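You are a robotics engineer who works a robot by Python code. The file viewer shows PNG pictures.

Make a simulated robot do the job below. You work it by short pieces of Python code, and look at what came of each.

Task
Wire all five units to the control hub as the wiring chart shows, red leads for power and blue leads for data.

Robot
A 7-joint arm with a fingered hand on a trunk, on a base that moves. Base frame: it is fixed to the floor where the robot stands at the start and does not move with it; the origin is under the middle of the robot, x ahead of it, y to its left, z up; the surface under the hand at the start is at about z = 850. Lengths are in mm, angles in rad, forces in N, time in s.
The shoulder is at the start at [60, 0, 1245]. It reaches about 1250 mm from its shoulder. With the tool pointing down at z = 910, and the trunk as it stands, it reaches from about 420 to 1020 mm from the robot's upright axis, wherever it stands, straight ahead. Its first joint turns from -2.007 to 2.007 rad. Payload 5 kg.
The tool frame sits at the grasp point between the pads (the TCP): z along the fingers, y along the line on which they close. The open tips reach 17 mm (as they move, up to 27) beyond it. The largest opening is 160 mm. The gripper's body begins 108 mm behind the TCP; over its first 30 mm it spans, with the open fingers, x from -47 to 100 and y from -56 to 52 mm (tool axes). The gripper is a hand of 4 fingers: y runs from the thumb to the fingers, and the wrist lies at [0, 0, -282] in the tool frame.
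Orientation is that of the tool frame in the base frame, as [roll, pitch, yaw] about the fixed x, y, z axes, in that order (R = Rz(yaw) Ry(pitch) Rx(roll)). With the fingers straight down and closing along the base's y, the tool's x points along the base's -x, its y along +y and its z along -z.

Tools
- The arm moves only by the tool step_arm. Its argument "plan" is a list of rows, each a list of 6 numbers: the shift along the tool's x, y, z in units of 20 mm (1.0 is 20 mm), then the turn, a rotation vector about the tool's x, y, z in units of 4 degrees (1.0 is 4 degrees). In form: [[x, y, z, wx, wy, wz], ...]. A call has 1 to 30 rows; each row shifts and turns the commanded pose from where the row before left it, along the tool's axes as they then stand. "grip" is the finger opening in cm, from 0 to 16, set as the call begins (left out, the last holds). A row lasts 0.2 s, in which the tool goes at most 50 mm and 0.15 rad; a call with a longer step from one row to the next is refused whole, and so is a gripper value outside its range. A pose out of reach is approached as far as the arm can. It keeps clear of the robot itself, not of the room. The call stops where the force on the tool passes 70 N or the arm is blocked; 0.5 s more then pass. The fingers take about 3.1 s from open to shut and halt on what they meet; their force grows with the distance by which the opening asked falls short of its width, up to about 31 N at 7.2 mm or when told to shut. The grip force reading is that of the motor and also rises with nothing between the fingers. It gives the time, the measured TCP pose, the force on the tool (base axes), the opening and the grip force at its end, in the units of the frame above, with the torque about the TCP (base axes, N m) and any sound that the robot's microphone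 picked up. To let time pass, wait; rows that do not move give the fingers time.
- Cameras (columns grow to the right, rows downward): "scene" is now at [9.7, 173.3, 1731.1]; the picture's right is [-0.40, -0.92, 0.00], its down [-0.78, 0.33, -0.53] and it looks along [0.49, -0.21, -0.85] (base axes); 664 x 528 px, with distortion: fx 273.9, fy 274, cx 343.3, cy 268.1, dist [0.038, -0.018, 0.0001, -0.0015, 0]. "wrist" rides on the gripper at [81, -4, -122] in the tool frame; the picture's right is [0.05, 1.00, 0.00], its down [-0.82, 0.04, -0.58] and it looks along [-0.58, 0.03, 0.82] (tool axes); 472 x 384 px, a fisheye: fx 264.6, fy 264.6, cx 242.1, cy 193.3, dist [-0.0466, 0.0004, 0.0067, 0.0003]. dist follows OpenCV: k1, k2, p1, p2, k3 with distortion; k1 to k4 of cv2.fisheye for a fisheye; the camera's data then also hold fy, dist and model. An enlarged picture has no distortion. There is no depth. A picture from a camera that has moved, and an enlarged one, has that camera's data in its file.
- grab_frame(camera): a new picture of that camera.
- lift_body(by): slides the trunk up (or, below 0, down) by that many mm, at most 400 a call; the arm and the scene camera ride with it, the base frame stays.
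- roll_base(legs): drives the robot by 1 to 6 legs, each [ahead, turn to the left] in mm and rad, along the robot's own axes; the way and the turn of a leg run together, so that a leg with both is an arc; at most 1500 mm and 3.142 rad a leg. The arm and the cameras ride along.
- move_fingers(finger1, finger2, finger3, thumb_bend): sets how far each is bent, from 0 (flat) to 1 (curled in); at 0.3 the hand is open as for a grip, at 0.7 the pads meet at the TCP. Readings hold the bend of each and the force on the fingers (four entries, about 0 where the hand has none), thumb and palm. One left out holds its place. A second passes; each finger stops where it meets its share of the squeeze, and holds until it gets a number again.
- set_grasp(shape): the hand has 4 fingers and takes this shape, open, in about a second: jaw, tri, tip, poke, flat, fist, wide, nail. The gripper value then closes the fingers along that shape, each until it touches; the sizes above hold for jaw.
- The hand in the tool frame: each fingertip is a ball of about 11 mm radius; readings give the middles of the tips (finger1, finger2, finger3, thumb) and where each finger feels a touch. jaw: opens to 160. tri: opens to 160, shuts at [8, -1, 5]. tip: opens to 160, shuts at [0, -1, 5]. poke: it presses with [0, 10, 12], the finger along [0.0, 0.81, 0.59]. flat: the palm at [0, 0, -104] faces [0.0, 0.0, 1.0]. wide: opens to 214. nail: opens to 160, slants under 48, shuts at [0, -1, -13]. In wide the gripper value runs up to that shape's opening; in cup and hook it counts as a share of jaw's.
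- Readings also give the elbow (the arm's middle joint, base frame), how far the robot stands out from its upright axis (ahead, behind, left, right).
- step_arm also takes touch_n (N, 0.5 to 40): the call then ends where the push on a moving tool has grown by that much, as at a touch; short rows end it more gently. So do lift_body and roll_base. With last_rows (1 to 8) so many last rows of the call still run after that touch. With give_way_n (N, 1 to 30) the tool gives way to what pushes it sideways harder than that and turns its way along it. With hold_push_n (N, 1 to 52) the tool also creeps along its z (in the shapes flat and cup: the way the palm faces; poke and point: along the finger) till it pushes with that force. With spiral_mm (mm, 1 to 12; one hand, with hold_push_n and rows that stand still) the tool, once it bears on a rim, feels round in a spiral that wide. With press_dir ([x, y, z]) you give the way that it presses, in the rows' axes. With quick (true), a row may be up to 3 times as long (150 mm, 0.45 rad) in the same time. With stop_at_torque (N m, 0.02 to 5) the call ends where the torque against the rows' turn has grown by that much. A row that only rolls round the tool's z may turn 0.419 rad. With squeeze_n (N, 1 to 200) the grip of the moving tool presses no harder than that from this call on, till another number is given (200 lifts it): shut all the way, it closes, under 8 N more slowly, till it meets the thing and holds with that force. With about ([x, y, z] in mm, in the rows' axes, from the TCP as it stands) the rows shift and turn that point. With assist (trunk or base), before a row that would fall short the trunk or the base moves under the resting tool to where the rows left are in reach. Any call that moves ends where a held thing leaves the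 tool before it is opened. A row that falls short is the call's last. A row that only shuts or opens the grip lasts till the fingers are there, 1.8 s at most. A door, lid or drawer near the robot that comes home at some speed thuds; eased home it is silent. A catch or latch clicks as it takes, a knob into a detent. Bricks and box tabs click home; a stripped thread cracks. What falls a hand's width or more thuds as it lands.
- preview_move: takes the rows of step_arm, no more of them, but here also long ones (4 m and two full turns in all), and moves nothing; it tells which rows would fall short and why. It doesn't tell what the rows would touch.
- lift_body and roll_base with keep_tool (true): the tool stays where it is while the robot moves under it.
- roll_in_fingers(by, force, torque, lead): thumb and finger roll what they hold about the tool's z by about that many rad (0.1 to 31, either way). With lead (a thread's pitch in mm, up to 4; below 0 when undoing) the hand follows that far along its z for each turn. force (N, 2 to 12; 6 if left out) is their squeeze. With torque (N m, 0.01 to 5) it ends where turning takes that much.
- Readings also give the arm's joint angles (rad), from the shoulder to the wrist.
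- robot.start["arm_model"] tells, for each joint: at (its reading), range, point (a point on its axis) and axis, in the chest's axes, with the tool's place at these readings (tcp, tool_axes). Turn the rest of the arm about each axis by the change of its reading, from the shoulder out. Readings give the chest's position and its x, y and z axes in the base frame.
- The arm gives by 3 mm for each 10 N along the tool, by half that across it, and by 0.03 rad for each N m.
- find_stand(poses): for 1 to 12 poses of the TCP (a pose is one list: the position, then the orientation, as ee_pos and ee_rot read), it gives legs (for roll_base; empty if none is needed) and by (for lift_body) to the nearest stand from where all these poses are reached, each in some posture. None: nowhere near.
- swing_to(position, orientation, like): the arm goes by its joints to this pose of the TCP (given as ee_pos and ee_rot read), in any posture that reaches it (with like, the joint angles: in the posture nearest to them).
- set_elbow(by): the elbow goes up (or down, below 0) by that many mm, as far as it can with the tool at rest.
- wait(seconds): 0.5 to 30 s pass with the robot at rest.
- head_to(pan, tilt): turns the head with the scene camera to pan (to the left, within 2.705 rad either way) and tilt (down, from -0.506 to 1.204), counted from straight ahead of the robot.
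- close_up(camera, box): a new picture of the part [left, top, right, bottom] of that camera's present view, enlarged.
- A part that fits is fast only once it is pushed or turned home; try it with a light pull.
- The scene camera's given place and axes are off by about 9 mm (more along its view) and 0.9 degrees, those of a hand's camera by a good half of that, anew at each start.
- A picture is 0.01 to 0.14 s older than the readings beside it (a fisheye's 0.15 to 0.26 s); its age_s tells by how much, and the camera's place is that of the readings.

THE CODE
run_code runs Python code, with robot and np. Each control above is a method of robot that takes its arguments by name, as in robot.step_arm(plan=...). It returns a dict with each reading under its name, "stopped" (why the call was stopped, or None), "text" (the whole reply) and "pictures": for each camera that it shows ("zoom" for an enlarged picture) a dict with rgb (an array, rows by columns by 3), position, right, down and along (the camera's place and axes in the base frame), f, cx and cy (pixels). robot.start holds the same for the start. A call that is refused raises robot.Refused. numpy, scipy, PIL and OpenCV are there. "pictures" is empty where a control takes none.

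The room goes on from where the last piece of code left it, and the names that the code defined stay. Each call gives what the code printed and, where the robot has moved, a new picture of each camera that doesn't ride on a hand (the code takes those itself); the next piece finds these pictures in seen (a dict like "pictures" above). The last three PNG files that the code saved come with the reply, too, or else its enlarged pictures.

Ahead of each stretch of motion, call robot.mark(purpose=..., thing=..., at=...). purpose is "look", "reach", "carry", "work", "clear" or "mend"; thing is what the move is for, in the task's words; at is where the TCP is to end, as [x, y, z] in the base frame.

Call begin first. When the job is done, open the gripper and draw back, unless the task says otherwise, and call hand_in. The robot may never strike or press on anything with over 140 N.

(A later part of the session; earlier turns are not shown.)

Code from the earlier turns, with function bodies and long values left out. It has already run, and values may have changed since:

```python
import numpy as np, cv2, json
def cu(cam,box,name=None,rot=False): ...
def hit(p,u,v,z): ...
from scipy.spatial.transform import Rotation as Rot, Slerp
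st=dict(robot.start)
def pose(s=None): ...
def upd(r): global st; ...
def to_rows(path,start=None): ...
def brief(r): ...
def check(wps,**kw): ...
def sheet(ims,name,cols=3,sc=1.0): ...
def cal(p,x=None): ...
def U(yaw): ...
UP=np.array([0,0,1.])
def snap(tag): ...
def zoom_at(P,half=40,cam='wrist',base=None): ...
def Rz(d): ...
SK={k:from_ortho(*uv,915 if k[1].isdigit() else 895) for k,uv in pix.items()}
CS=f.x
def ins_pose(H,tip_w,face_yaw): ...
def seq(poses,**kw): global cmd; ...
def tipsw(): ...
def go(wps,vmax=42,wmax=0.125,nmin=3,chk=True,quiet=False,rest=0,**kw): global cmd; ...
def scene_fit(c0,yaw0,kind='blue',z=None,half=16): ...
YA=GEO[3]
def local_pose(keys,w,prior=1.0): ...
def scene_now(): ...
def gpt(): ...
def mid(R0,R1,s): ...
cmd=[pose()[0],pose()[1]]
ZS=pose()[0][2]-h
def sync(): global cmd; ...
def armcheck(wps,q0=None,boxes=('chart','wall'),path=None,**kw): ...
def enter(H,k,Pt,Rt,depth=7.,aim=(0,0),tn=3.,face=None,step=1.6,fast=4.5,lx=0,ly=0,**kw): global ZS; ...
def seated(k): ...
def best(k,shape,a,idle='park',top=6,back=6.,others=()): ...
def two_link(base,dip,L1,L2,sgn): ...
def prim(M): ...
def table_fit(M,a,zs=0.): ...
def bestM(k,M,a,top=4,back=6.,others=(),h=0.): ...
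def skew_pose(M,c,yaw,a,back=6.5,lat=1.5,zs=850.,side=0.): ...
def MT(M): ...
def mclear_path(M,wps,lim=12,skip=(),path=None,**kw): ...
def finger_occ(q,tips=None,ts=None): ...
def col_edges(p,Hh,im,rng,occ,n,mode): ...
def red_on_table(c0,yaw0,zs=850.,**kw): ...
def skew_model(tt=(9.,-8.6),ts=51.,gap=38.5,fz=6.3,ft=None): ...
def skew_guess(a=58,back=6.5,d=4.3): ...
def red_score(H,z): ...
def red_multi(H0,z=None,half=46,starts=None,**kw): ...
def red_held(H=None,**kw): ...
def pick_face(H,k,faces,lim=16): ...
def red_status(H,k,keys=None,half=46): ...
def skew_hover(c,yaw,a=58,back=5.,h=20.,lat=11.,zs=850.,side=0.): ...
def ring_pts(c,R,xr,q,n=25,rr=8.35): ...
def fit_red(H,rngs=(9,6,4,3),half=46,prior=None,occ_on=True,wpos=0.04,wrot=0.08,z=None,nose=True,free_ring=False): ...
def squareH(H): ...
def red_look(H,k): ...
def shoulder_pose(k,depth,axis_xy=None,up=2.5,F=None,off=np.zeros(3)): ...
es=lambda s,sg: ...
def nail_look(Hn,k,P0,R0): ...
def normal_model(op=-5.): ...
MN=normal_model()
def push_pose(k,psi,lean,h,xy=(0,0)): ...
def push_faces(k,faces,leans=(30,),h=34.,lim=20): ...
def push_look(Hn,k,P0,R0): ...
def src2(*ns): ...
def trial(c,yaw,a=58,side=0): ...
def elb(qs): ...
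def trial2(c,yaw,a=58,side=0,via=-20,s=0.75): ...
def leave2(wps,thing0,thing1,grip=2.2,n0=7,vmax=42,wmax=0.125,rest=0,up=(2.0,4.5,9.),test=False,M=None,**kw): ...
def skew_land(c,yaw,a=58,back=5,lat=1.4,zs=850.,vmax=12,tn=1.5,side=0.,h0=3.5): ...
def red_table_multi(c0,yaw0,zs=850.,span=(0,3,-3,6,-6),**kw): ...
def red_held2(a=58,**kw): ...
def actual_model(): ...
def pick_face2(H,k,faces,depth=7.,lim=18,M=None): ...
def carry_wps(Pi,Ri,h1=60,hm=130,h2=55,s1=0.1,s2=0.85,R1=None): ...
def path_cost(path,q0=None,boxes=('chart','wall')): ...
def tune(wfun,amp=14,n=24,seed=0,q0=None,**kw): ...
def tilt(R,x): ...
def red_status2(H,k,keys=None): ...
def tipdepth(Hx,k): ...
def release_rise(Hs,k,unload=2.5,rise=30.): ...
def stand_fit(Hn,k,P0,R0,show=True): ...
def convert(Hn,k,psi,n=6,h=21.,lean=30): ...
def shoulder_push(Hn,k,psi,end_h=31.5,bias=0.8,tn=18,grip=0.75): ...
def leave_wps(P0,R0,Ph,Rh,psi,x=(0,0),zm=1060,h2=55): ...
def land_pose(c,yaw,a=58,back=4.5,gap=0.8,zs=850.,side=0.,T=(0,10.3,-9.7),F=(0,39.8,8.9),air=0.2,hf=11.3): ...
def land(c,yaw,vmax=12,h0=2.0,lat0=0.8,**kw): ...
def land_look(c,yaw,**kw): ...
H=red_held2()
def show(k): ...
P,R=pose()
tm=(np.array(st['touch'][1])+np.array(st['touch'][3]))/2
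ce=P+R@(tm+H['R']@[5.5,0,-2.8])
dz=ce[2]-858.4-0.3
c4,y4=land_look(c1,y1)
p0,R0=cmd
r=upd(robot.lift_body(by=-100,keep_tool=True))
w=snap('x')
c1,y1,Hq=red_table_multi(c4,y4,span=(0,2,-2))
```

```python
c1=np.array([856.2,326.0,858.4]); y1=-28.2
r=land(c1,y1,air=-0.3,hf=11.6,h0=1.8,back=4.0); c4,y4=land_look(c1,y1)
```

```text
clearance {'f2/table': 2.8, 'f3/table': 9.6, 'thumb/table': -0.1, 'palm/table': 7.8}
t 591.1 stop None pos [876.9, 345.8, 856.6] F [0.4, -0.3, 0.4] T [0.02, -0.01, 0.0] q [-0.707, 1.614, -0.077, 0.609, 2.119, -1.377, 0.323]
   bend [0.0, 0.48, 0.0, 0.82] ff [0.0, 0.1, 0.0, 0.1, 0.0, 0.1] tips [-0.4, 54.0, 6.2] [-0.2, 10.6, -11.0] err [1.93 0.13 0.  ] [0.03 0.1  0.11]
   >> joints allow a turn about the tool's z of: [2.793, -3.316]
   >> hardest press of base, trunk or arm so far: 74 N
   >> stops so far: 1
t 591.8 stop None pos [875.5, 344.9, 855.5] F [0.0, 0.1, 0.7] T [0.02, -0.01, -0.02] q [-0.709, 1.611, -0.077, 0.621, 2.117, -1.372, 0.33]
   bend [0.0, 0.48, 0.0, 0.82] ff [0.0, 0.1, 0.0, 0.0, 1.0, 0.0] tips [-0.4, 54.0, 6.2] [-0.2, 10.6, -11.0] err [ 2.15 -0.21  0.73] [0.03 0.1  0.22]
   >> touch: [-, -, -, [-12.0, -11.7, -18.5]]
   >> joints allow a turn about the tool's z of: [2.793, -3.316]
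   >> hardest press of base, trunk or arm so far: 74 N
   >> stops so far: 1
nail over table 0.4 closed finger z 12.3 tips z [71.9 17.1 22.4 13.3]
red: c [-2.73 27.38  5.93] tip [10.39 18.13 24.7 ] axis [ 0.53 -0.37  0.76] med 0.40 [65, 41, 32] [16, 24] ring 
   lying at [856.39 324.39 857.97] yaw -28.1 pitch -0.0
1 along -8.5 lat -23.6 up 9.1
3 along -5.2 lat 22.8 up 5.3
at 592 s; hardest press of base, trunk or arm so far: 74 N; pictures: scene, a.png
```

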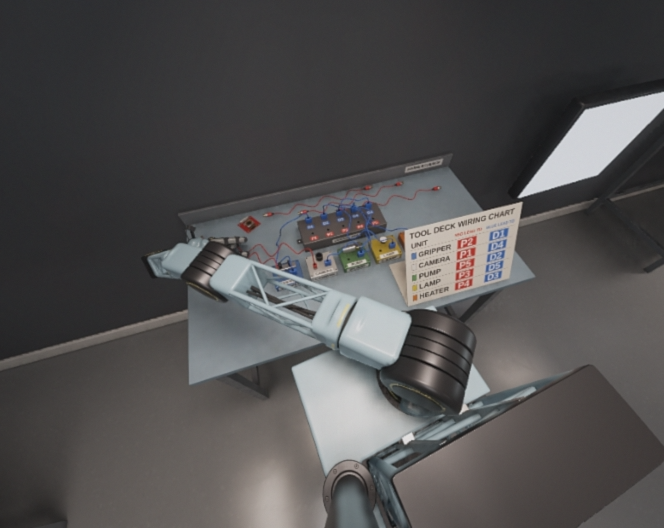

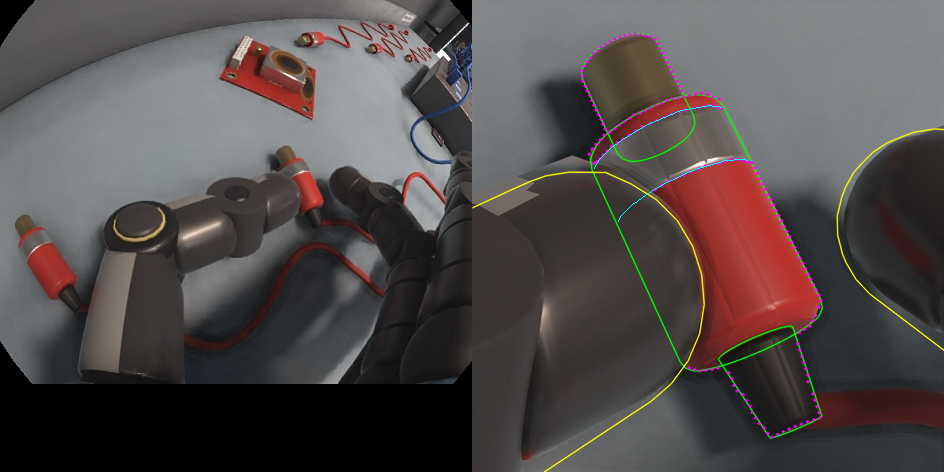

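```python
r=upd(robot.move_fingers(finger2=0.66)); brief(r)
w=snap('closed'); H=red_held2(); sheet([w,H['im']],'a.png',2); print(tipsw()[:,2]-850)
def chord():
    tc=st['touch']; d=np.array(tc[1])-np.array(tc[3]); ax=H['R'][:,0]; d=d-ax*(d@ax); print('chord %.1f'%np.linalg.norm(d))
chord()
```

```text
t 593.0 stop None pos [874.4, 344.5, 856.9] F [-1.44, -0.72, 4.87] T [-0.06, 0.04, 0.01] q [-0.709, 1.609, -0.077, 0.623, 2.117, -1.375, 0.328]
   bend [0.0, 0.57, 0.0, 0.79] ff [0.0, 5.4, 0.0, 0.1, 7.0, 0.0] tips [0.0, 36.4, 9.1] [0.4, 5.7, -6.2] err [ 1.05 -0.61  2.13] [-0.08  0.15  0.09]
   >> touch: [-, [-2.9, 29.9, 7.2], -, [-5.0, 6.8, 0.7]]
   >> hardest press of base, trunk or arm so far: 74 N
   >> stops so far: 1
score -45 c [-2.25 19.67  8.51] tip [10.95 11.62 27.77] a 57.6 side 3.1
contact (off-centre deg, axial deg, dist) [(25.4, -7.1, 7.4), (58.9, 14.0, 8.8)] forces 5.4 7.0 span 34.3 opening 108.5
   offset d 5.8 back 4.6
[73.47 12.78 24.   11.64]
chord 24.1
at 593 s; hardest press of base, trunk or arm so far: 74 N; pictures: scene, a.png
```

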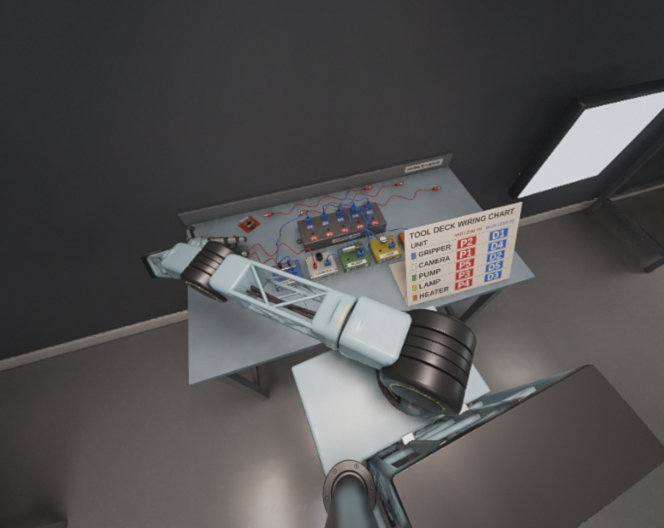

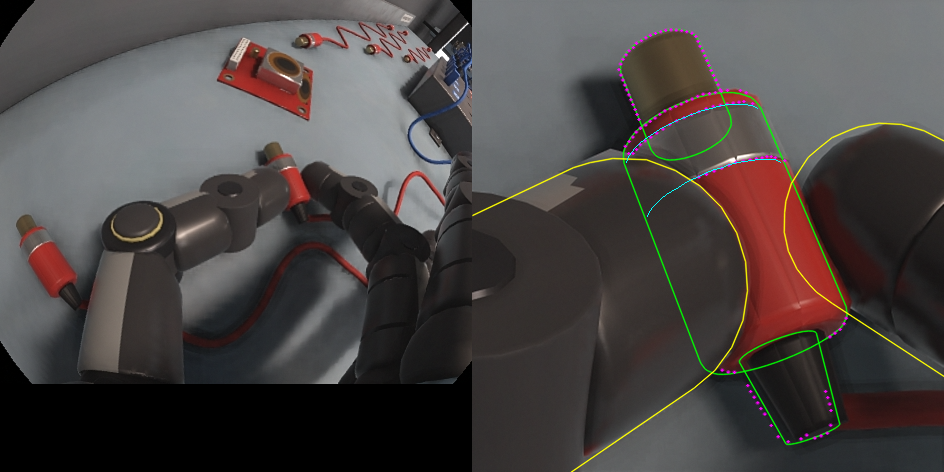

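```python
r=upd(robot.move_fingers(thumb_bend=0.825)); brief(r); print(tipsw()[:,2]-850)
H=red_held2(); chord(); im0=H['im']
robot.mark(purpose='carry',thing='second red lead, far plug to hub socket P1',at=[float(v) for v in ins_pose(H,SK['P1']+13*UP,30)[0]])
p0,R0=cmd
r=seq([(p0+UP*h,R0) for h in (1.5,3.5,7,11)])
w=snap('lifted'); H=red_held2(); chord(); sheet([im0,w,H['im']],'a.png',3)
```

```text
t 593.9 stop None pos [874.2, 346.1, 856.3] F [0.94, -0.52, 5.02] T [-0.09, 0.04, 0.04] q [-0.709, 1.611, -0.077, 0.62, 2.117, -1.375, 0.326]
   bend [0.0, 0.56, 0.0, 0.8] ff [0.1, 7.3, 0.0, 0.0, 7.3, 0.1] tips [-0.3, 36.8, 9.3] [-0.2, 7.9, -9.0] err [0.85 0.99 1.53] [-0.13  0.18  0.1 ]
   >> touch: [-, [-3.4, 30.2, 6.9], -, [-1.6, 13.9, 0.8]]
   >> hardest press of base, trunk or arm so far: 74 N
   >> stops so far: 1
[72.97 11.98 23.5  12.41]
score 11 c [-1.77 20.63  6.9 ] tip [11.45  9.75 24.7 ] a 57.5 side -4.3
contact (off-centre deg, axial deg, dist) [(26.6, -3.6, 7.7), (19.5, 18.5, 11.6)] forces 7.3 7.3 span 34.2 opening 106.6
   offset d 4.8 back 4.8
chord 17.1
t 595.2 stop None pos [875.3, 346.2, 866.2] F [-0.7, 0.5, -0.7] T [0.01, 0.02, 0.0] q [-0.709, 1.585, -0.073, 0.654, 2.114, -1.368, 0.335]
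   bend [0.0, 0.56, 0.0, 0.8] ff [0.0, 6.0, 0.0, 0.1, 6.2, 0.0] tips [-0.3, 36.8, 9.3] [-0.5, 8.0, -8.3] err [1.95 1.09 0.43] [0.03 0.1  0.22]
   >> touch: [-, [-2.3, 29.3, 6.6], -, [-1.4, 13.8, 1.0]]
   >> joints allow a turn about the tool's z of: [2.793, -3.316]
   >> hardest press of base, trunk or arm so far: 74 N
   >> stops so far: 1
score 5 c [-2.12 20.58  7.32] tip [11.36  9.78 24.99] a 56.8 side -4.2
contact (off-centre deg, axial deg, dist) [(17.8, 1.8, 8.2), (18.5, 19.2, 11.0)] forces 6.0 6.2 span 33.8 opening 106.6
   offset d 5.1 back 4.7
chord 16.2
at 595 s; hardest press of base, trunk or arm so far: 74 N; pictures: scene, a.png
```

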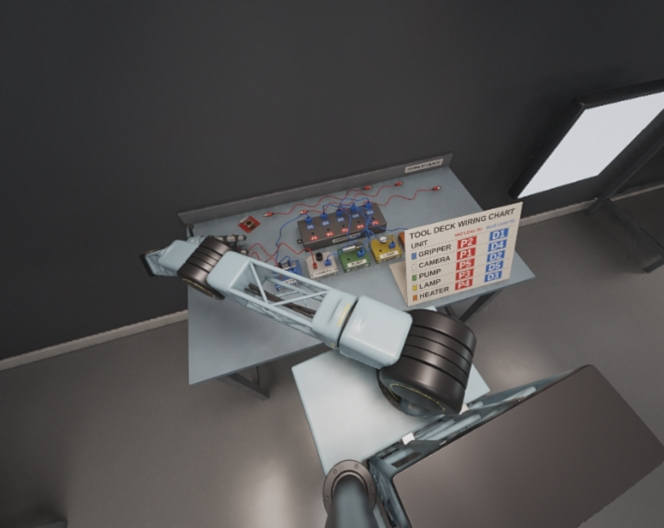

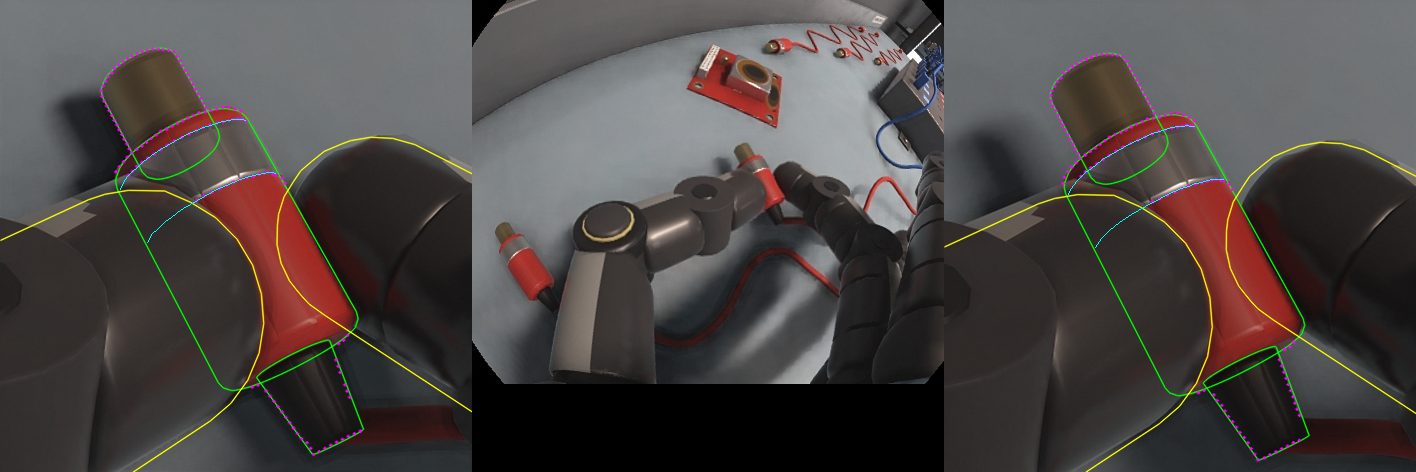

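```python
MA=actual_model(); pick_face2(H,'P1',range(10,71,10)); push_faces('P1',range(20,61,10),h=32.)
face=35; Pi,Ri=ins_pose(H,SK['P1']+13*UP,face); P0,R0=cmd
wps,qs=tune(lambda x:carry_wps(Pi,Ri,hm=100,R1=tilt(mid(R0,Ri,0.5),x)),amp=12,n=12,vmax=26,wmax=0.11)
print(check(wps,vmax=26,wmax=0.11)); print([round(float(q[5]),1) for q in qs],[round(float(q[4]),1) for q in qs]); print(mclear_path(MA,wps,lim=35,vmax=26,wmax=0.11)); armcheck(wps,vmax=26,wmax=0.11)
Pp,Rp=push_pose('P1',face,30,33); print(check(wps+[(Pp+20*UP,Rp),(Pp,Rp)],vmax=26,wmax=0.11)); armcheck(wps+[(Pp+20*UP,Rp),(Pp,Rp)]);
```

```text
10 {'f2/hub': 9.2, 'thumb/hub': 9.2, 'f1/bootD2': 17.1}
20 {'f2/hub': 9.2, 'thumb/hub': 9.2}
30 {'f2/hub': 9.2, 'thumb/hub': 9.2}
40 {'f2/hub': 9.2, 'thumb/hub': 9.2}
50 {'f2/hub': 9.2, 'thumb/hub': 9.2}
60 {'f2/hub': 9.2, 'thumb/hub': 9.2}
70 {'f2/hub': 9.2, 'thumb/hub': 9.2}
30 20 {'f1/bootD2': 13.0, 'f1/plugD2': 13.1, 'thumb/hub': 15.2, 'f2/hub': 17.1}
30 30 {'thumb/hub': 15.2, 'f2/hub': 17.1, 'f3/bootD3': 19.1}
30 40 {'thumb/hub': 15.2, 'f2/hub': 17.1, 'f2/bootD1': 18.4}
30 50 {'f2/bootD1': 15.0, 'thumb/hub': 15.2, 'f2/hub': 17.1, 'f2/plugD1': 19.7}
30 60 {'f2/bootD1': 13.5, 'thumb/hub': 15.2, 'f2/hub': 17.1, 'f2/plugD1': 18.7}
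cost 2.65 x [-4.8 -1.9] end q [-0.16  1.03  0.24  1.6   2.19 -1.22 -1.3 ] arm dist 246 plain cost 2.66
every row is in reach
[-1.4, -1.3, -1.3, -1.3, -1.2, -1.2, -1.2, -1.2, -1.2, -1.3, -1.3, -1.2, -1.2, -1.2, -1.2, -1.2, -1.2, -1.2, -1.2, -1.2, -1.2] [2.1, 2.1, 2.1, 2.1, 2.1, 2.1, 2.1, 2.1, 2.1, 2.2, 2.2, 2.2, 2.2, 2.2, 2.2, 2.2, 2.2, 2.2, 2.2, 2.2, 2.2]
{'f2/table': (22.3, '1/21'), 'thumb/table': (20.8, '1/21'), 'palm/table': (30.8, '1/21'), 'f2/bootD1': (28.2, '21/21'), 'f2/hub': (29.2, '21/21'), 'thumb/hub': (29.2, '21/21'), 'f2/plugD1': (32.0, '21/21')}
arm axis distances {} end q [-0.16  1.03  0.24  1.6   2.19 -1.22 -1.3 ] elbow [ 503.   80. 1516.]
every row is in reach
arm axis distances {} end q [ 0.14  1.08  0.43  1.41  2.53 -1.29 -1.66] elbow [ 517.  -46. 1496.]
at 595 s; hardest press of base, trunk or arm so far: 74 N; pictures: scene
```

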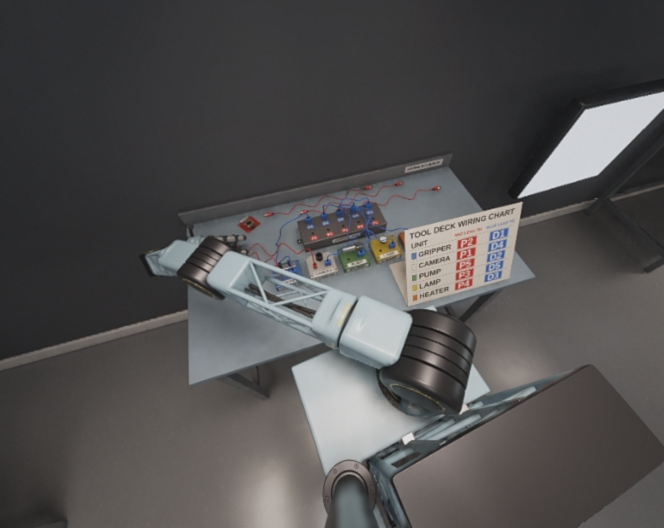

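```python
face=28; Pi,Ri=ins_pose(H,SK['P1']+13*UP,face); wps=carry_wps(Pi,Ri,hm=100)
robot.mark(purpose='carry',thing='second red lead, far plug to hub socket P1',at=[float(v) for v in Pi])
r=go(wps,vmax=26,wmax=0.11,rest=2)
if not r['stopped']: H,Pt,Rt=red_status2(H,'P1')
```

```text
t 600.0 stop None pos [709.6, 36.0, 943.4] F [-0.11, -0.08, -0.22] T [0.0, 0.02, -0.02] q [-0.134, 1.061, 0.26, 1.522, 2.258, -1.295, -1.274]
   bend [0.0, 0.56, 0.0, 0.8] ff [0.0, 5.7, 0.0, 0.1, 6.0, 0.0] tips [-0.3, 36.8, 9.3] [-0.5, 8.0, -8.3] err [ 2.27  0.19 -0.67] [-0.3  -0.27 -0.23]
   >> touch: [-, [-2.9, 30.4, 6.6], -, [-1.6, 13.8, 1.4]]
   >> joints allow a turn about the tool's z of: [4.538, -1.92]
   >> hardest press of base, trunk or arm so far: 74 N
   >> stops so far: 1
score -3 c [-1.97 20.42  7.02] tip [11.56  9.84 24.77] a 56.7 side -3.7
contact (off-centre deg, axial deg, dist) [(21.4, -4.8, 7.4), (19.8, 20.0, 11.4)] forces 5.7 6.0 span 33.8 opening 106.5
   offset d 4.9 back 4.7
P1 [ 0.82 -0.94  0.  ] 0.16 60 2.5 True
TIP-SOCKET (hub axes) [ 1.42  1.44 14.21] axis deg [ 0.54 -0.62] face 27.8 true-read [-0.89  1.04  1.71]
at 606 s; hardest press of base, trunk or arm so far: 74 N; pictures: scene, a.png
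```

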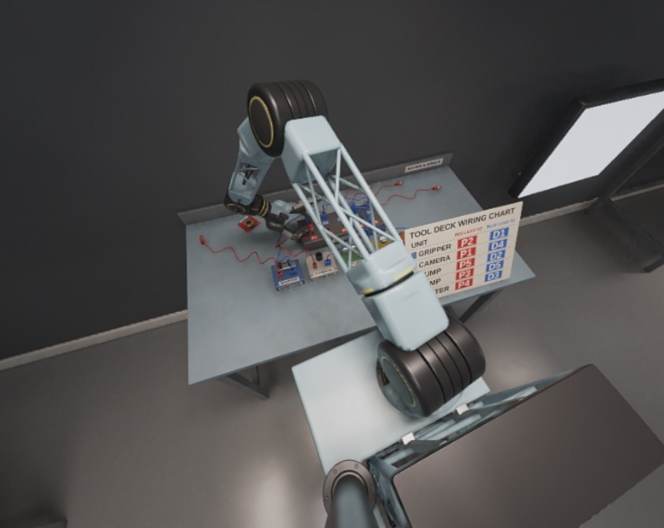

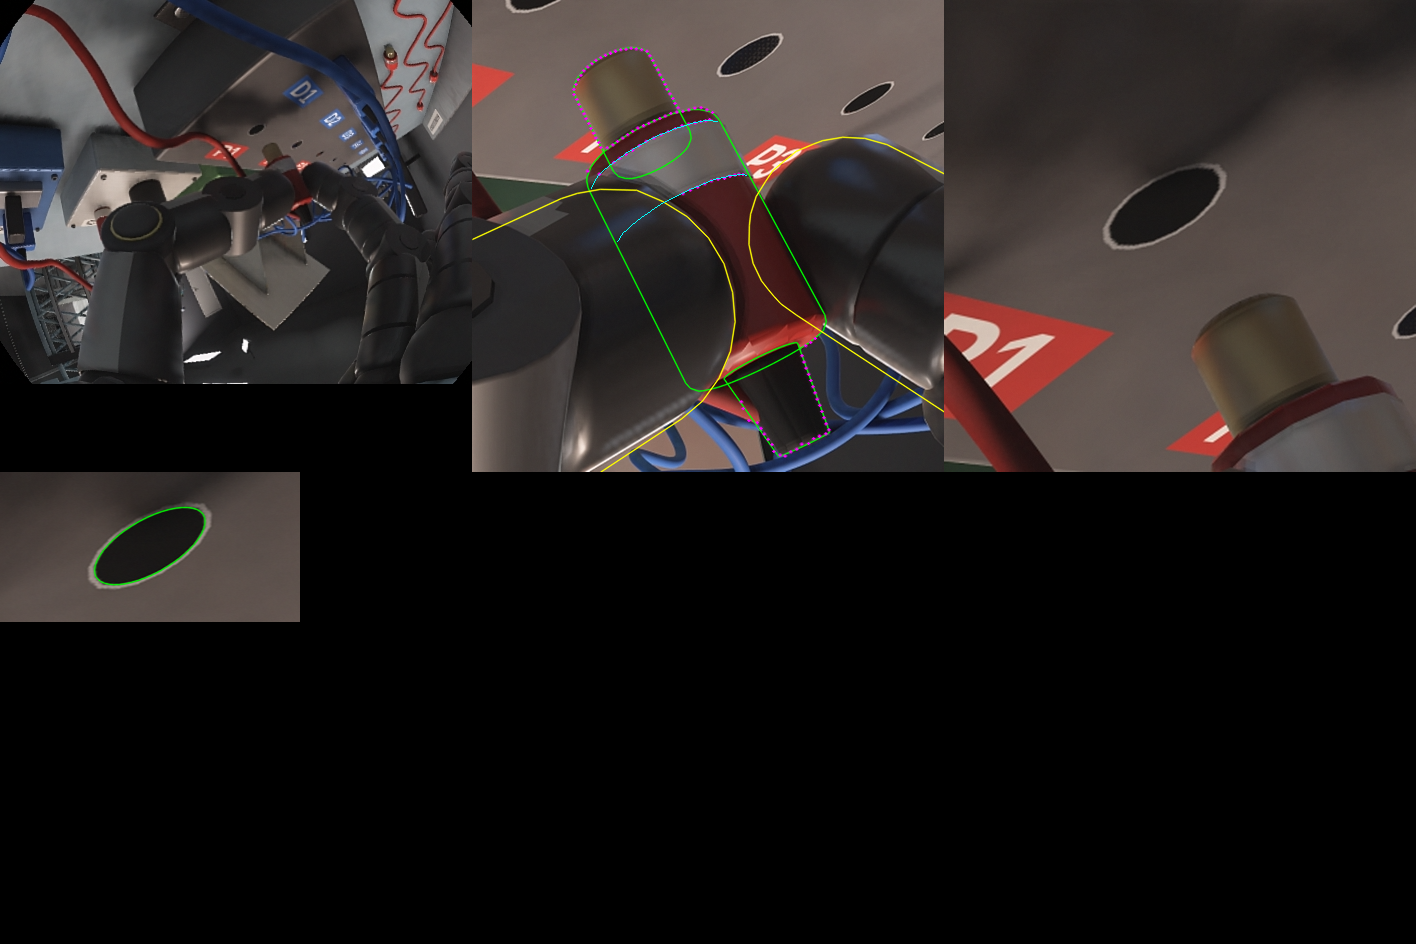

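```python
w=snap('x'); H=red_held2(); Pt3,Rt3,_=local_pose(['P1','P2'],w,prior=0.5); print('tight prior:',(Pt3+Rt3@H['tip']-SK['P1'])@Rz(YA))
robot.mark(purpose='work',thing='red plug into hub socket P1',at=[float(v) for v in ins_pose(H,SK['P1']-6*UP,face)[0]])
r=enter(H,'P1',Pt3,Rt3,depth=7.5,tn=4.5,face=face,step=1.4)
Hs=red_look(H,'P1'); tipdepth(Hs,'P1')
```

```text
score -2 c [-2.   20.34  6.88] tip [11.61  9.58 24.46] a 56.5 side -4.3
contact (off-centre deg, axial deg, dist) [(21.4, -4.4, 7.4), (19.9, 19.4, 11.4)] forces 5.7 6.0 span 33.8 opening 106.5
   offset d 4.9 back 4.6
P1 [ 0.82 -0.93  0.  ] 0.19 60 2.5 True
P2 [ 0.97 -0.29  0.  ] 0.21 60 2.5 True
tight prior: [ 2.03  2.22 13.92]
t 608.7 stop stopped in row 11: the force on the tool changed by as much as was asked; the commanded pose now lies on the row's line, as far along as the tool got pos [706.8, 35.0, 925.8] F [0.1, 0.2, -1.0] T [-0.02, 0.02, 0.02] q [-0.133, 1.091, 0.26, 1.517, 2.246, -1.279, -1.264]
   bend [0.0, 0.56, 0.0, 0.81] ff [0.0, 5.9, 0.1, 0.0, 5.7, 0.1] tips [-0.3, 36.8, 9.3] [-0.5, 8.0, -9.1] err [0. 0. 0.] [-0.2  -0.24  0.14]
   >> touch: [-, [-2.9, 30.0, 7.1], -, [-1.6, 15.3, 1.3]]
   >> joints allow a turn about the tool's z of: [4.538, -1.92]
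   >> hardest press of base, trunk or arm so far: 74 N
   >> stops so far: 1
   >> stopped in row 11: the force on the tool changed by as much as was asked; the commanded pose now lies on the row's line, as far along as the tool got
depth about 3.7
red: c [-2.37 20.79  6.81] tip [11.22 10.3  24.57] scores [51, 51, 50, 50, 49] tips of next [[11.2, 10.3, 24.5], [11.2, 10.3, 24.6]]
   a 56.5 side -3.5
contact (off-centre deg, axial deg, dist) [(24.3, -0.9, 7.6), (16.6, 17.2, 12.8)] forces 5.9 5.7 span 34.2 opening 105.9
   offset d 5.3 back 4.4
tip rel socket [-0.2  -0.96 -4.62] lean deg [-0.68  0.64]
at 609 s; hardest press of base, trunk or arm so far: 74 N; pictures: scene, a.png
```

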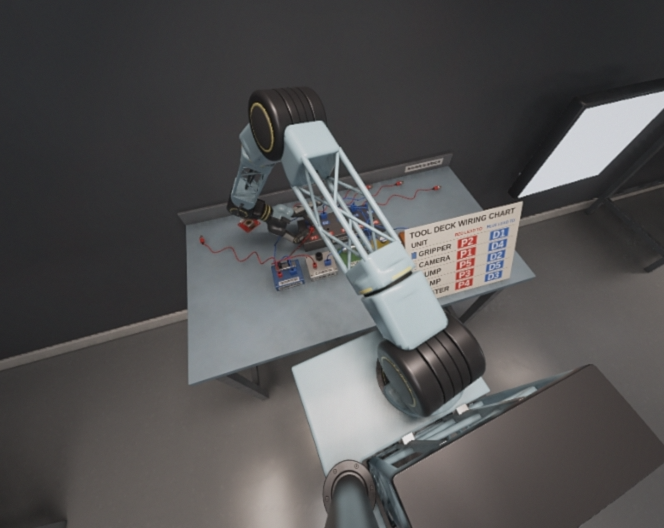

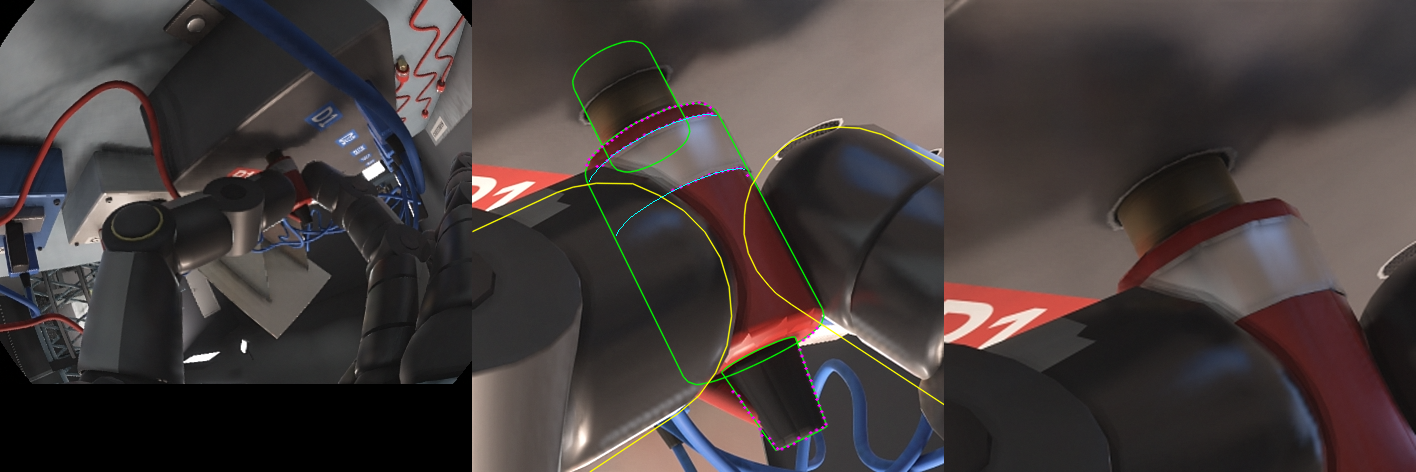

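```python
p0,R0=cmd
r=seq([(p0-UP*1.2*i,R0) for i in range(1,6)],touch_n=7.0); print('hand depth %.1f'%(ZS-r['ee_pos'][2]))
Hs2=red_look(Hs,'P1'); tipdepth(Hs2,'P1')
```

```text
t 610.4 stop stopped in row 5: the force on the tool changed by as much as was asked; the commanded pose now lies on the row's line, as far along as the tool got pos [707.7, 34.4, 922.7] F [0.6, 2.6, -0.4] T [0.05, 0.04, 0.02] q [-0.131, 1.094, 0.262, 1.515, 2.243, -1.279, -1.264]
   bend [0.0, 0.56, 0.0, 0.81] ff [0.0, 5.8, 0.0, 0.0, 7.0, 0.0] tips [-0.3, 36.8, 9.3] [-0.3, 8.6, -8.0] err [0. 0. 0.] [-0.21 -0.12  0.29]
   >> touch: [-, [-3.2, 29.6, 6.3], -, [-2.6, 13.4, 3.6]]
   >> joints allow a turn about the tool's z of: [4.538, -1.92]
   >> hardest press of base, trunk or arm so far: 74 N
   >> stops so far: 1
   >> stopped in row 5: the force on the tool changed by as much as was asked; the commanded pose now lies on the row's line, as far along as the tool got
hand depth 6.8
red: c [-4.24 21.65  7.04] tip [ 9.59 11.39 24.76] scores [33, 33, 33, 33, 33] tips of next [[9.6, 11.4, 24.8], [9.6, 11.5, 24.8]]
   a 55.9 side -3.1
contact (off-centre deg, axial deg, dist) [(21.7, -5.4, 8.3), (28.2, 23.3, 12.8)] forces 5.8 7.0 span 33.1 opening 106.0
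   offset d 6.6 back 2.8
tip rel socket [ 0.11 -2.96 -6.5 ] lean deg [-1.31  0.74]
at 610 s; hardest press of base, trunk or arm so far: 74 N; pictures: scene, a.png
```

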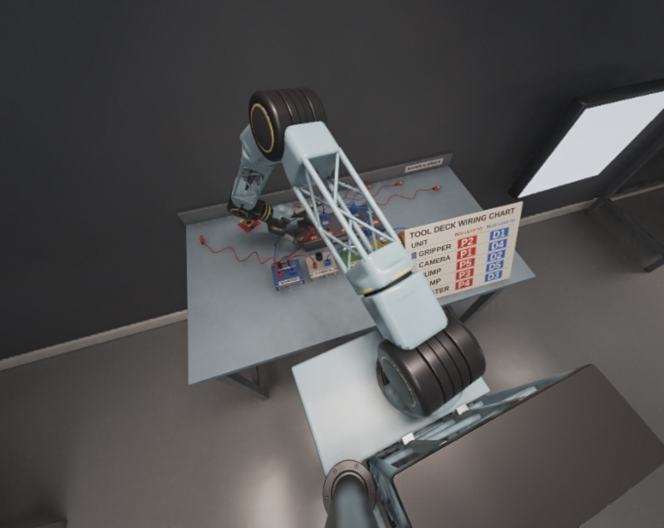

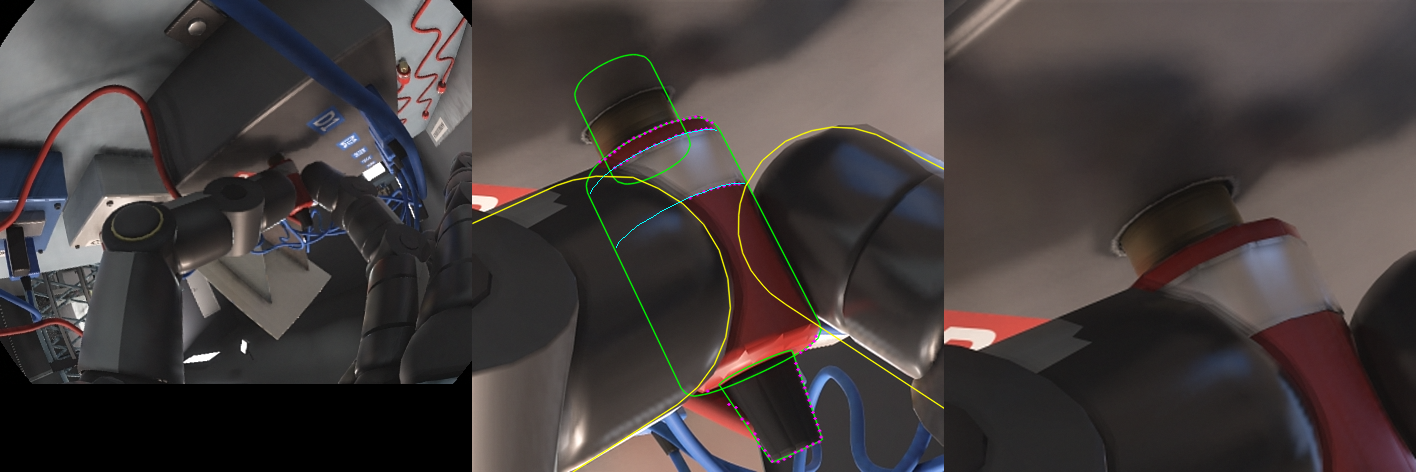

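```python
def release_rise(Hs,k,rise=30.,cam=2.0):
    P0,R0=pose(); t=np.array(st['fingertips']); e=R0@(t[3]-t[1]); e[2]=0; e/=np.linalg.norm(e); n=np.cross(e,UP)   # toward the thumb; toward the camera side
    p0,Rc=cmd
    r=upd(robot.move_fingers(finger2=min(0.515,st['bend'][1]-0.05))); brief(r)
    p1=cmd[0].copy(); r=seq([(p1+3.0*e+UP*1.5,Rc),(p1+4.5*e+cam*0.6*n+UP*8,Rc),(p1+4.5*e+cam*n+UP*19,Rc),(p1+3.0*e+cam*n+UP*rise,Rc),(p1+3.0*e+cam*n+UP*rise,Rc)])
    return P0,R0
P0s,R0s=release_rise(Hs2,'P1')
Hn=stand_fit(Hs2,'P1',P0s,R0s)
```

```text
t 611.4 stop None pos [707.8, 34.2, 923.1] F [0.26, 0.8, -0.1] T [-0.04, 0.04, -0.01] q [-0.133, 1.094, 0.262, 1.515, 2.243, -1.279, -1.264]
   bend [0.0, 0.51, 0.0, 0.82] ff [0.1, 0.0, 0.0, 0.1, 0.7, 0.0] tips [0.4, 48.5, 9.0] [-0.3, 8.6, -8.0] err [ 0.1 -0.2  0.4] [-0.23 -0.19  0.2 ]
   >> touch: [-, -, -, [-2.5, 15.4, 0.3]]
   >> hardest press of base, trunk or arm so far: 74 N
   >> stops so far: 1
t 612.5 stop None pos [708.4, 37.5, 953.9] F [-0.6, 0.5, 0.1] T [-0.03, 0.01, 0.03] q [-0.124, 1.047, 0.278, 1.534, 2.251, -1.304, -1.278]
   bend [0.0, 0.51, 0.0, 0.82] ff [0.0, 0.0, 0.1, 0.0, 0.0, 0.0] tips [-0.2, 48.0, 7.0] [-0.3, 8.6, -8.0] err [ 0.18 -0.47  1.2 ] [-0.11 -0.33  0.23]
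   >> joints allow a turn about the tool's z of: [4.538, -1.92]
   >> hardest press of base, trunk or arm so far: 74 N
   >> stops so far: 1
score -52 mouth [ 1.3 -1.1] top [ 0.3 -3.3 36.1] top if on socket [ 0.5 -2.9 36.3] tips mid [ 9.4  2.  55.9] lean [-1.5 -3.5]
at 613 s; hardest press of base, trunk or arm so far: 74 N; pictures: scene, a.png
```

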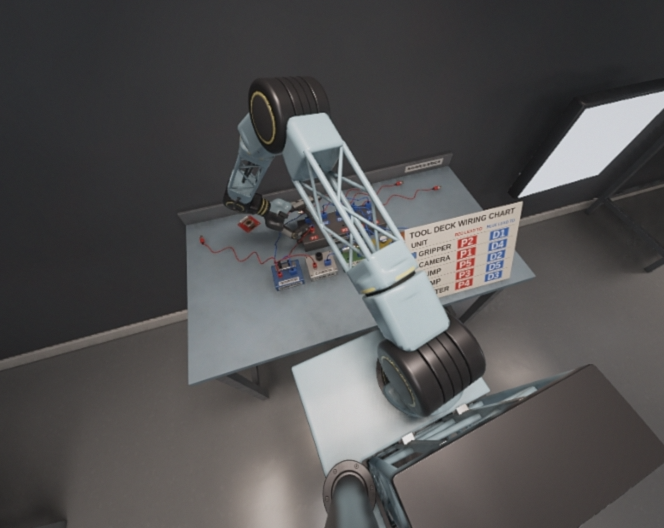

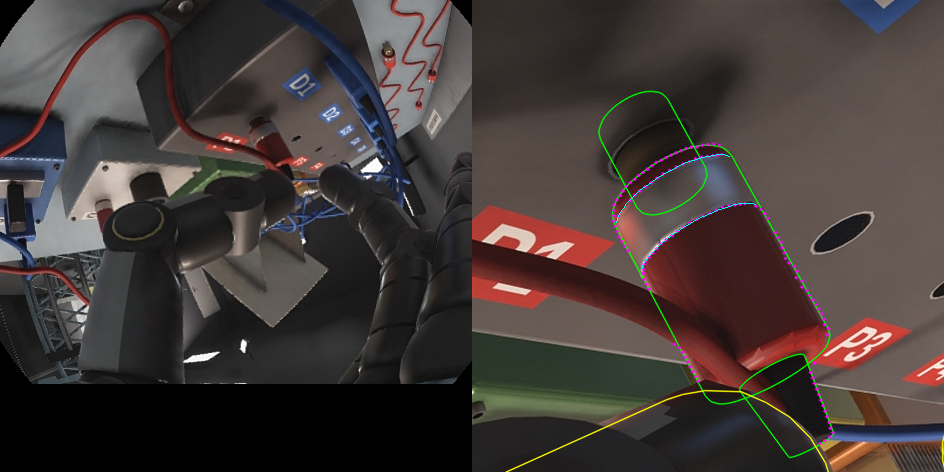

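```python
w=snap('x'); Wc=cal(w); z=cu('wrist',[170,90,330,220]); sheet([np.clip(np.asarray(z['rgb']).astype(float)*1.7,0,255)],'a.png',1,2)
for uv in ((275,165),(240,150),(210,143),(185,133),(170,100)):
    print(uv,[ (int(zz),(hit(Wc,*uv,911.3+zz)-SK['P1'])[:2].round()) for zz in (2,12,22,32,42)])
S=scene_now(); z2=zoom_at(SK['P1']+[0,30,10],26,'scene',base=S); sheet([z2],'b.png',1)
```

```text
(275, 165) [(2, array([-49., -91.])), (12, array([-35., -62.])), (22, array([-20., -33.])), (32, array([-5., -4.])), (42, array([ 9., 25.]))]
(240, 150) [(2, array([-32., -18.])), (12, array([-19.,   1.])), (22, array([-7., 20.])), (32, array([ 5., 40.])), (42, array([18., 59.]))]
(210, 143) [(2, array([-27.,  15.])), (12, array([-16.,  30.])), (22, array([-4., 45.])), (32, array([ 8., 60.])), (42, array([20., 75.]))]
(185, 133) [(2, array([-21.,  40.])), (12, array([-10.,  52.])), (22, array([ 1., 63.])), (32, array([12., 75.])), (42, array([23., 87.]))]
(170, 100) [(2, array([-0., 63.])), (12, array([ 8., 72.])), (22, array([16., 80.])), (32, array([24., 89.])), (42, array([33., 98.]))]
at 613 s; hardest press of base, trunk or arm so far: 74 N; pictures: a.png, b.png
```

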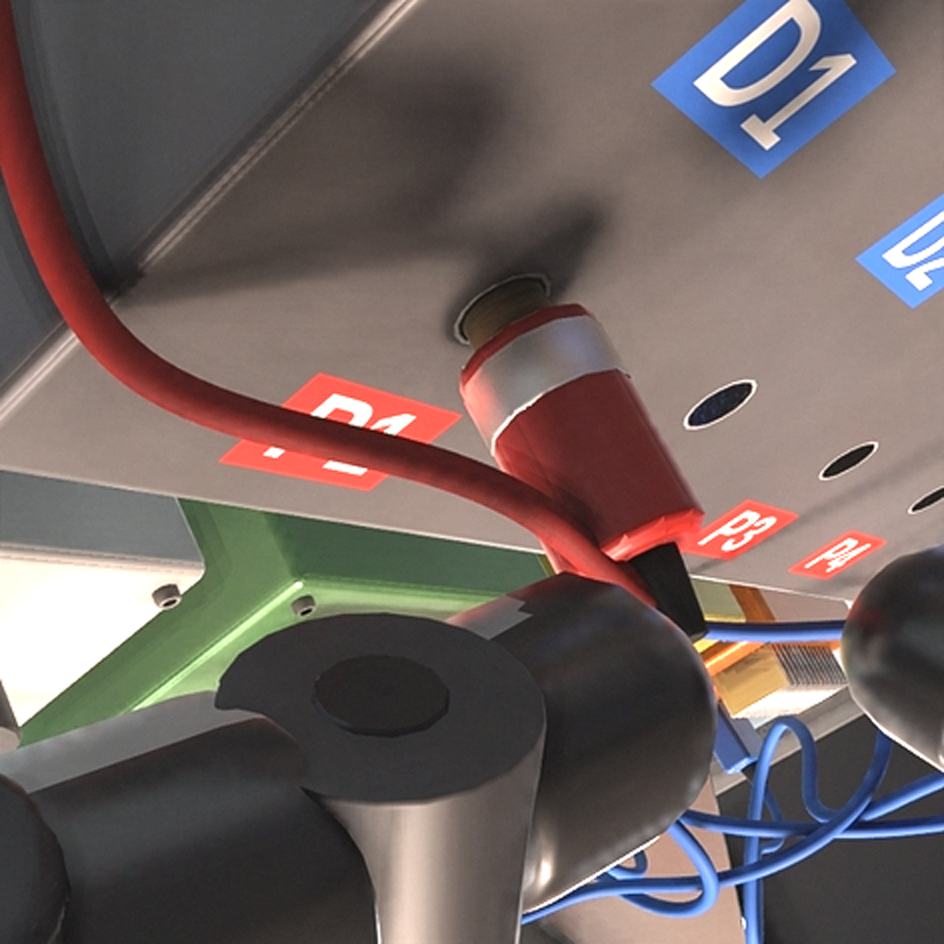

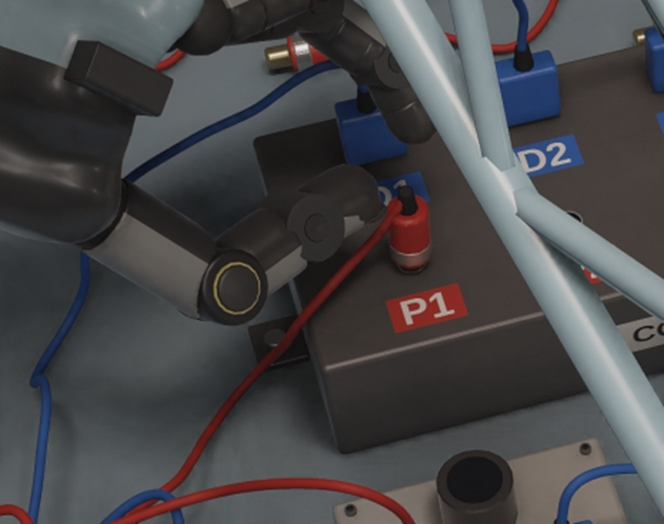

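```python
psi=80
Hn['top']=Hn['top']-[0,0,2.5]; Hn['top2']=Hn['top2']-[0,0,2.5]
def convert(Hn,k,psi,n=6,h=21.,lean=30,nf=5,hump=0.):
    top=(Hn['top']+Hn['top2'])/2-SK[k]; Pp,Rp=push_pose(k,psi,lean,top[2]+h,top[:2]*1.2); off=pose()[0]-cmd[0]
    p0,Rc=cmd; g0=gpt(); G0=p0+Rc@g0; G1=Pp+Rp@MN['G']-off*0.5; poses=[]; n=max(n,int(np.ceil(Rot.from_matrix(Rc.T@Rp).magnitude()/0.12)))
    for i in range(1,n+1):
        s=i/n; sf=min(1,i/nf); R=mid(Rc,Rp,s); poses.append((G0+(G1-G0)*min(1,s*1.5)+UP*hump*np.sin(np.pi*s)-R@(g0+(MN['G']-g0)*sf),R))
    print(n,'rows, turn per row %.2f'%(Rot.from_matrix(Rc.T@Rp).magnitude()/n)); return poses
poses=convert(Hn,'P1',psi,h=23.); print(mclear_path(MN,None,path=poses[3:],lim=20)); armcheck(None,path=poses); print(robot.preview_move(plan=to_rows(poses))['text'].split('\n')[0])
robot.mark(purpose='work',thing='red plug into hub socket P1',at=[float(v) for v in push_pose('P1',psi,30,33)[0]])
r=seq(poses+[poses[-1]]*2,grip=2.0)
Hn=stand_fit(Hn,'P1',Hn['P']-[0,0,2.5],Hn['Rw'])
```

```text
7 rows, turn per row 0.12
{}
arm axis distances {} end q [ 0.11  0.95  0.47  1.68  2.15 -1.11 -2.03] elbow [ 487.  -28. 1555.]
every row is in reach
t 614.4 stop None pos [719.4, 16.2, 971.0] F [0.12, 0.16, -0.49] T [-0.03, -0.01, 0.01] q [0.11, 0.944, 0.469, 1.684, 2.142, -1.115, -2.032]
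   bend [0.02, 0.65, 0.04, 0.66] ff [0.1, 0.0, 0.1, 0.1, 0.0, 0.0] tips [-0.5, 19.9, 6.5] [0.2, -21.3, 3.4] err [ 0.56  0.79 -0.46] [-0.08 -0.02  0.23]
   >> joints allow a turn about the tool's z of: [5.411, -1.047]
   >> hardest press of base, trunk or arm so far: 74 N
   >> stops so far: 1
score 23 mouth [ 1.4 -1. ] top [ 0.7 -3.8 29.7] top if on socket [ 0.8 -3.  30.3] tips mid [ 2.1 -3.2 55.5] lean [-1.4 -5.3]
at 614 s; hardest press of base, trunk or arm so far: 74 N; pictures: scene, a.png
```

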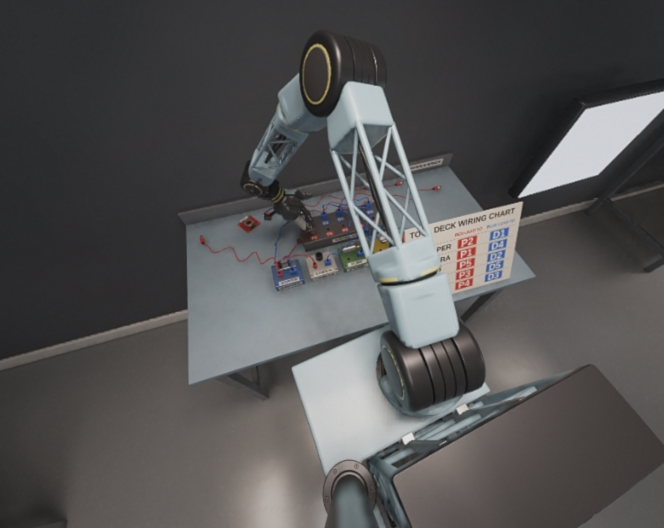

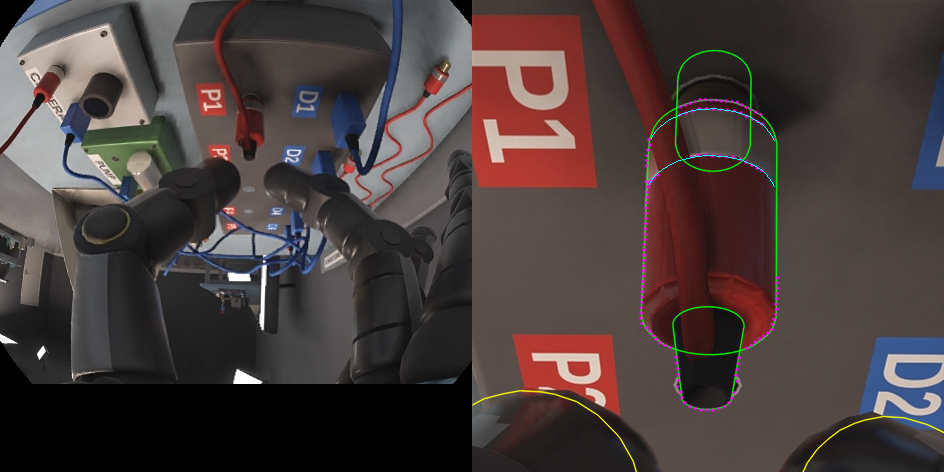

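```python
Hn['top2'][2]=SK['P1'][2]+32
r=shoulder_push(Hn,'P1',psi,end_h=30.5,bias=0.3)
```

```text
t 616.9 stop None pos [719.5, 16.8, 950.3] F [-0.6, -0.2, 8.2] T [0.01, 0.01, -0.02] q [0.099, 0.981, 0.461, 1.672, 2.124, -1.103, -2.007]
   bend [0.05, 0.69, 0.06, 0.69] ff [0.1, 3.3, 0.0, 0.0, 4.6, 0.1] tips [-0.2, 13.2, 6.0] [-0.1, -14.8, 3.9] err [ 1.17 -1.8   3.85] [-0.14 -0.   -0.17]
   >> touch: [-, [2.7, 5.5, 10.8], -, [3.0, -6.8, 10.4]]
   >> joints allow a turn about the tool's z of: [5.411, -1.047]
   >> heard: snap
   >> hardest press of base, trunk or arm so far: 74 N
   >> stops so far: 1
tips mid [ 2.1 -2.6 34.8]
contacts [array([ 7.3, -4. , 28.3]), array([-4.7, -1.3, 28.5])]
at 617 s; hardest press of base, trunk or arm so far: 74 N; pictures: scene, a.png
```

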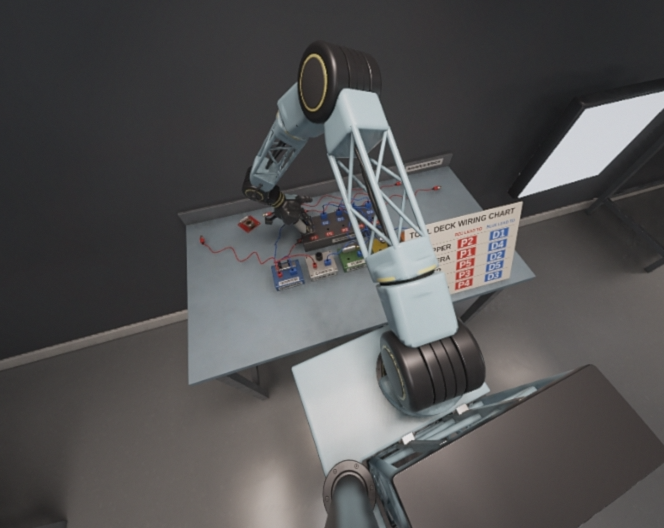

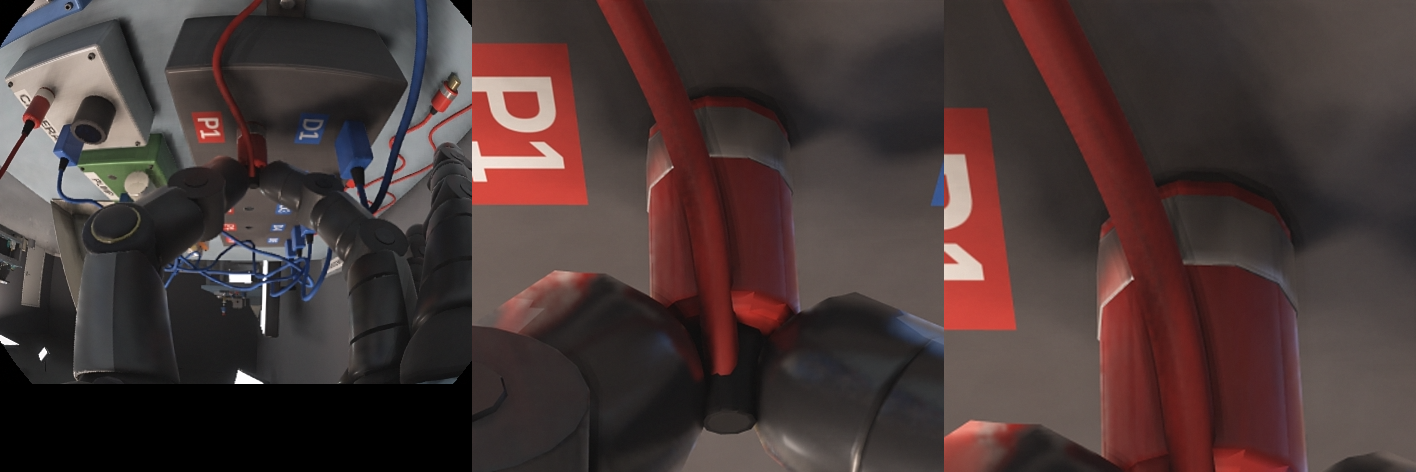

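```python
seated('P1'); S=scene_now(); g=hit(S,203,240,858.4); print(g)
z=cal(cu('scene',[185,215,335,300]),CS); r,zz=scene_fit(g,-3,'red'); sheet([z,r['im']],'a.png',2)
cR=np.array(r['c']); yR=r['yaw']
```

```text
[912.39 444.68 858.4 ]
red [913.28 448.3  858.37] -1.4 0.73 82
at 617 s; hardest press of base, trunk or arm so far: 74 N; pictures: a.png
```

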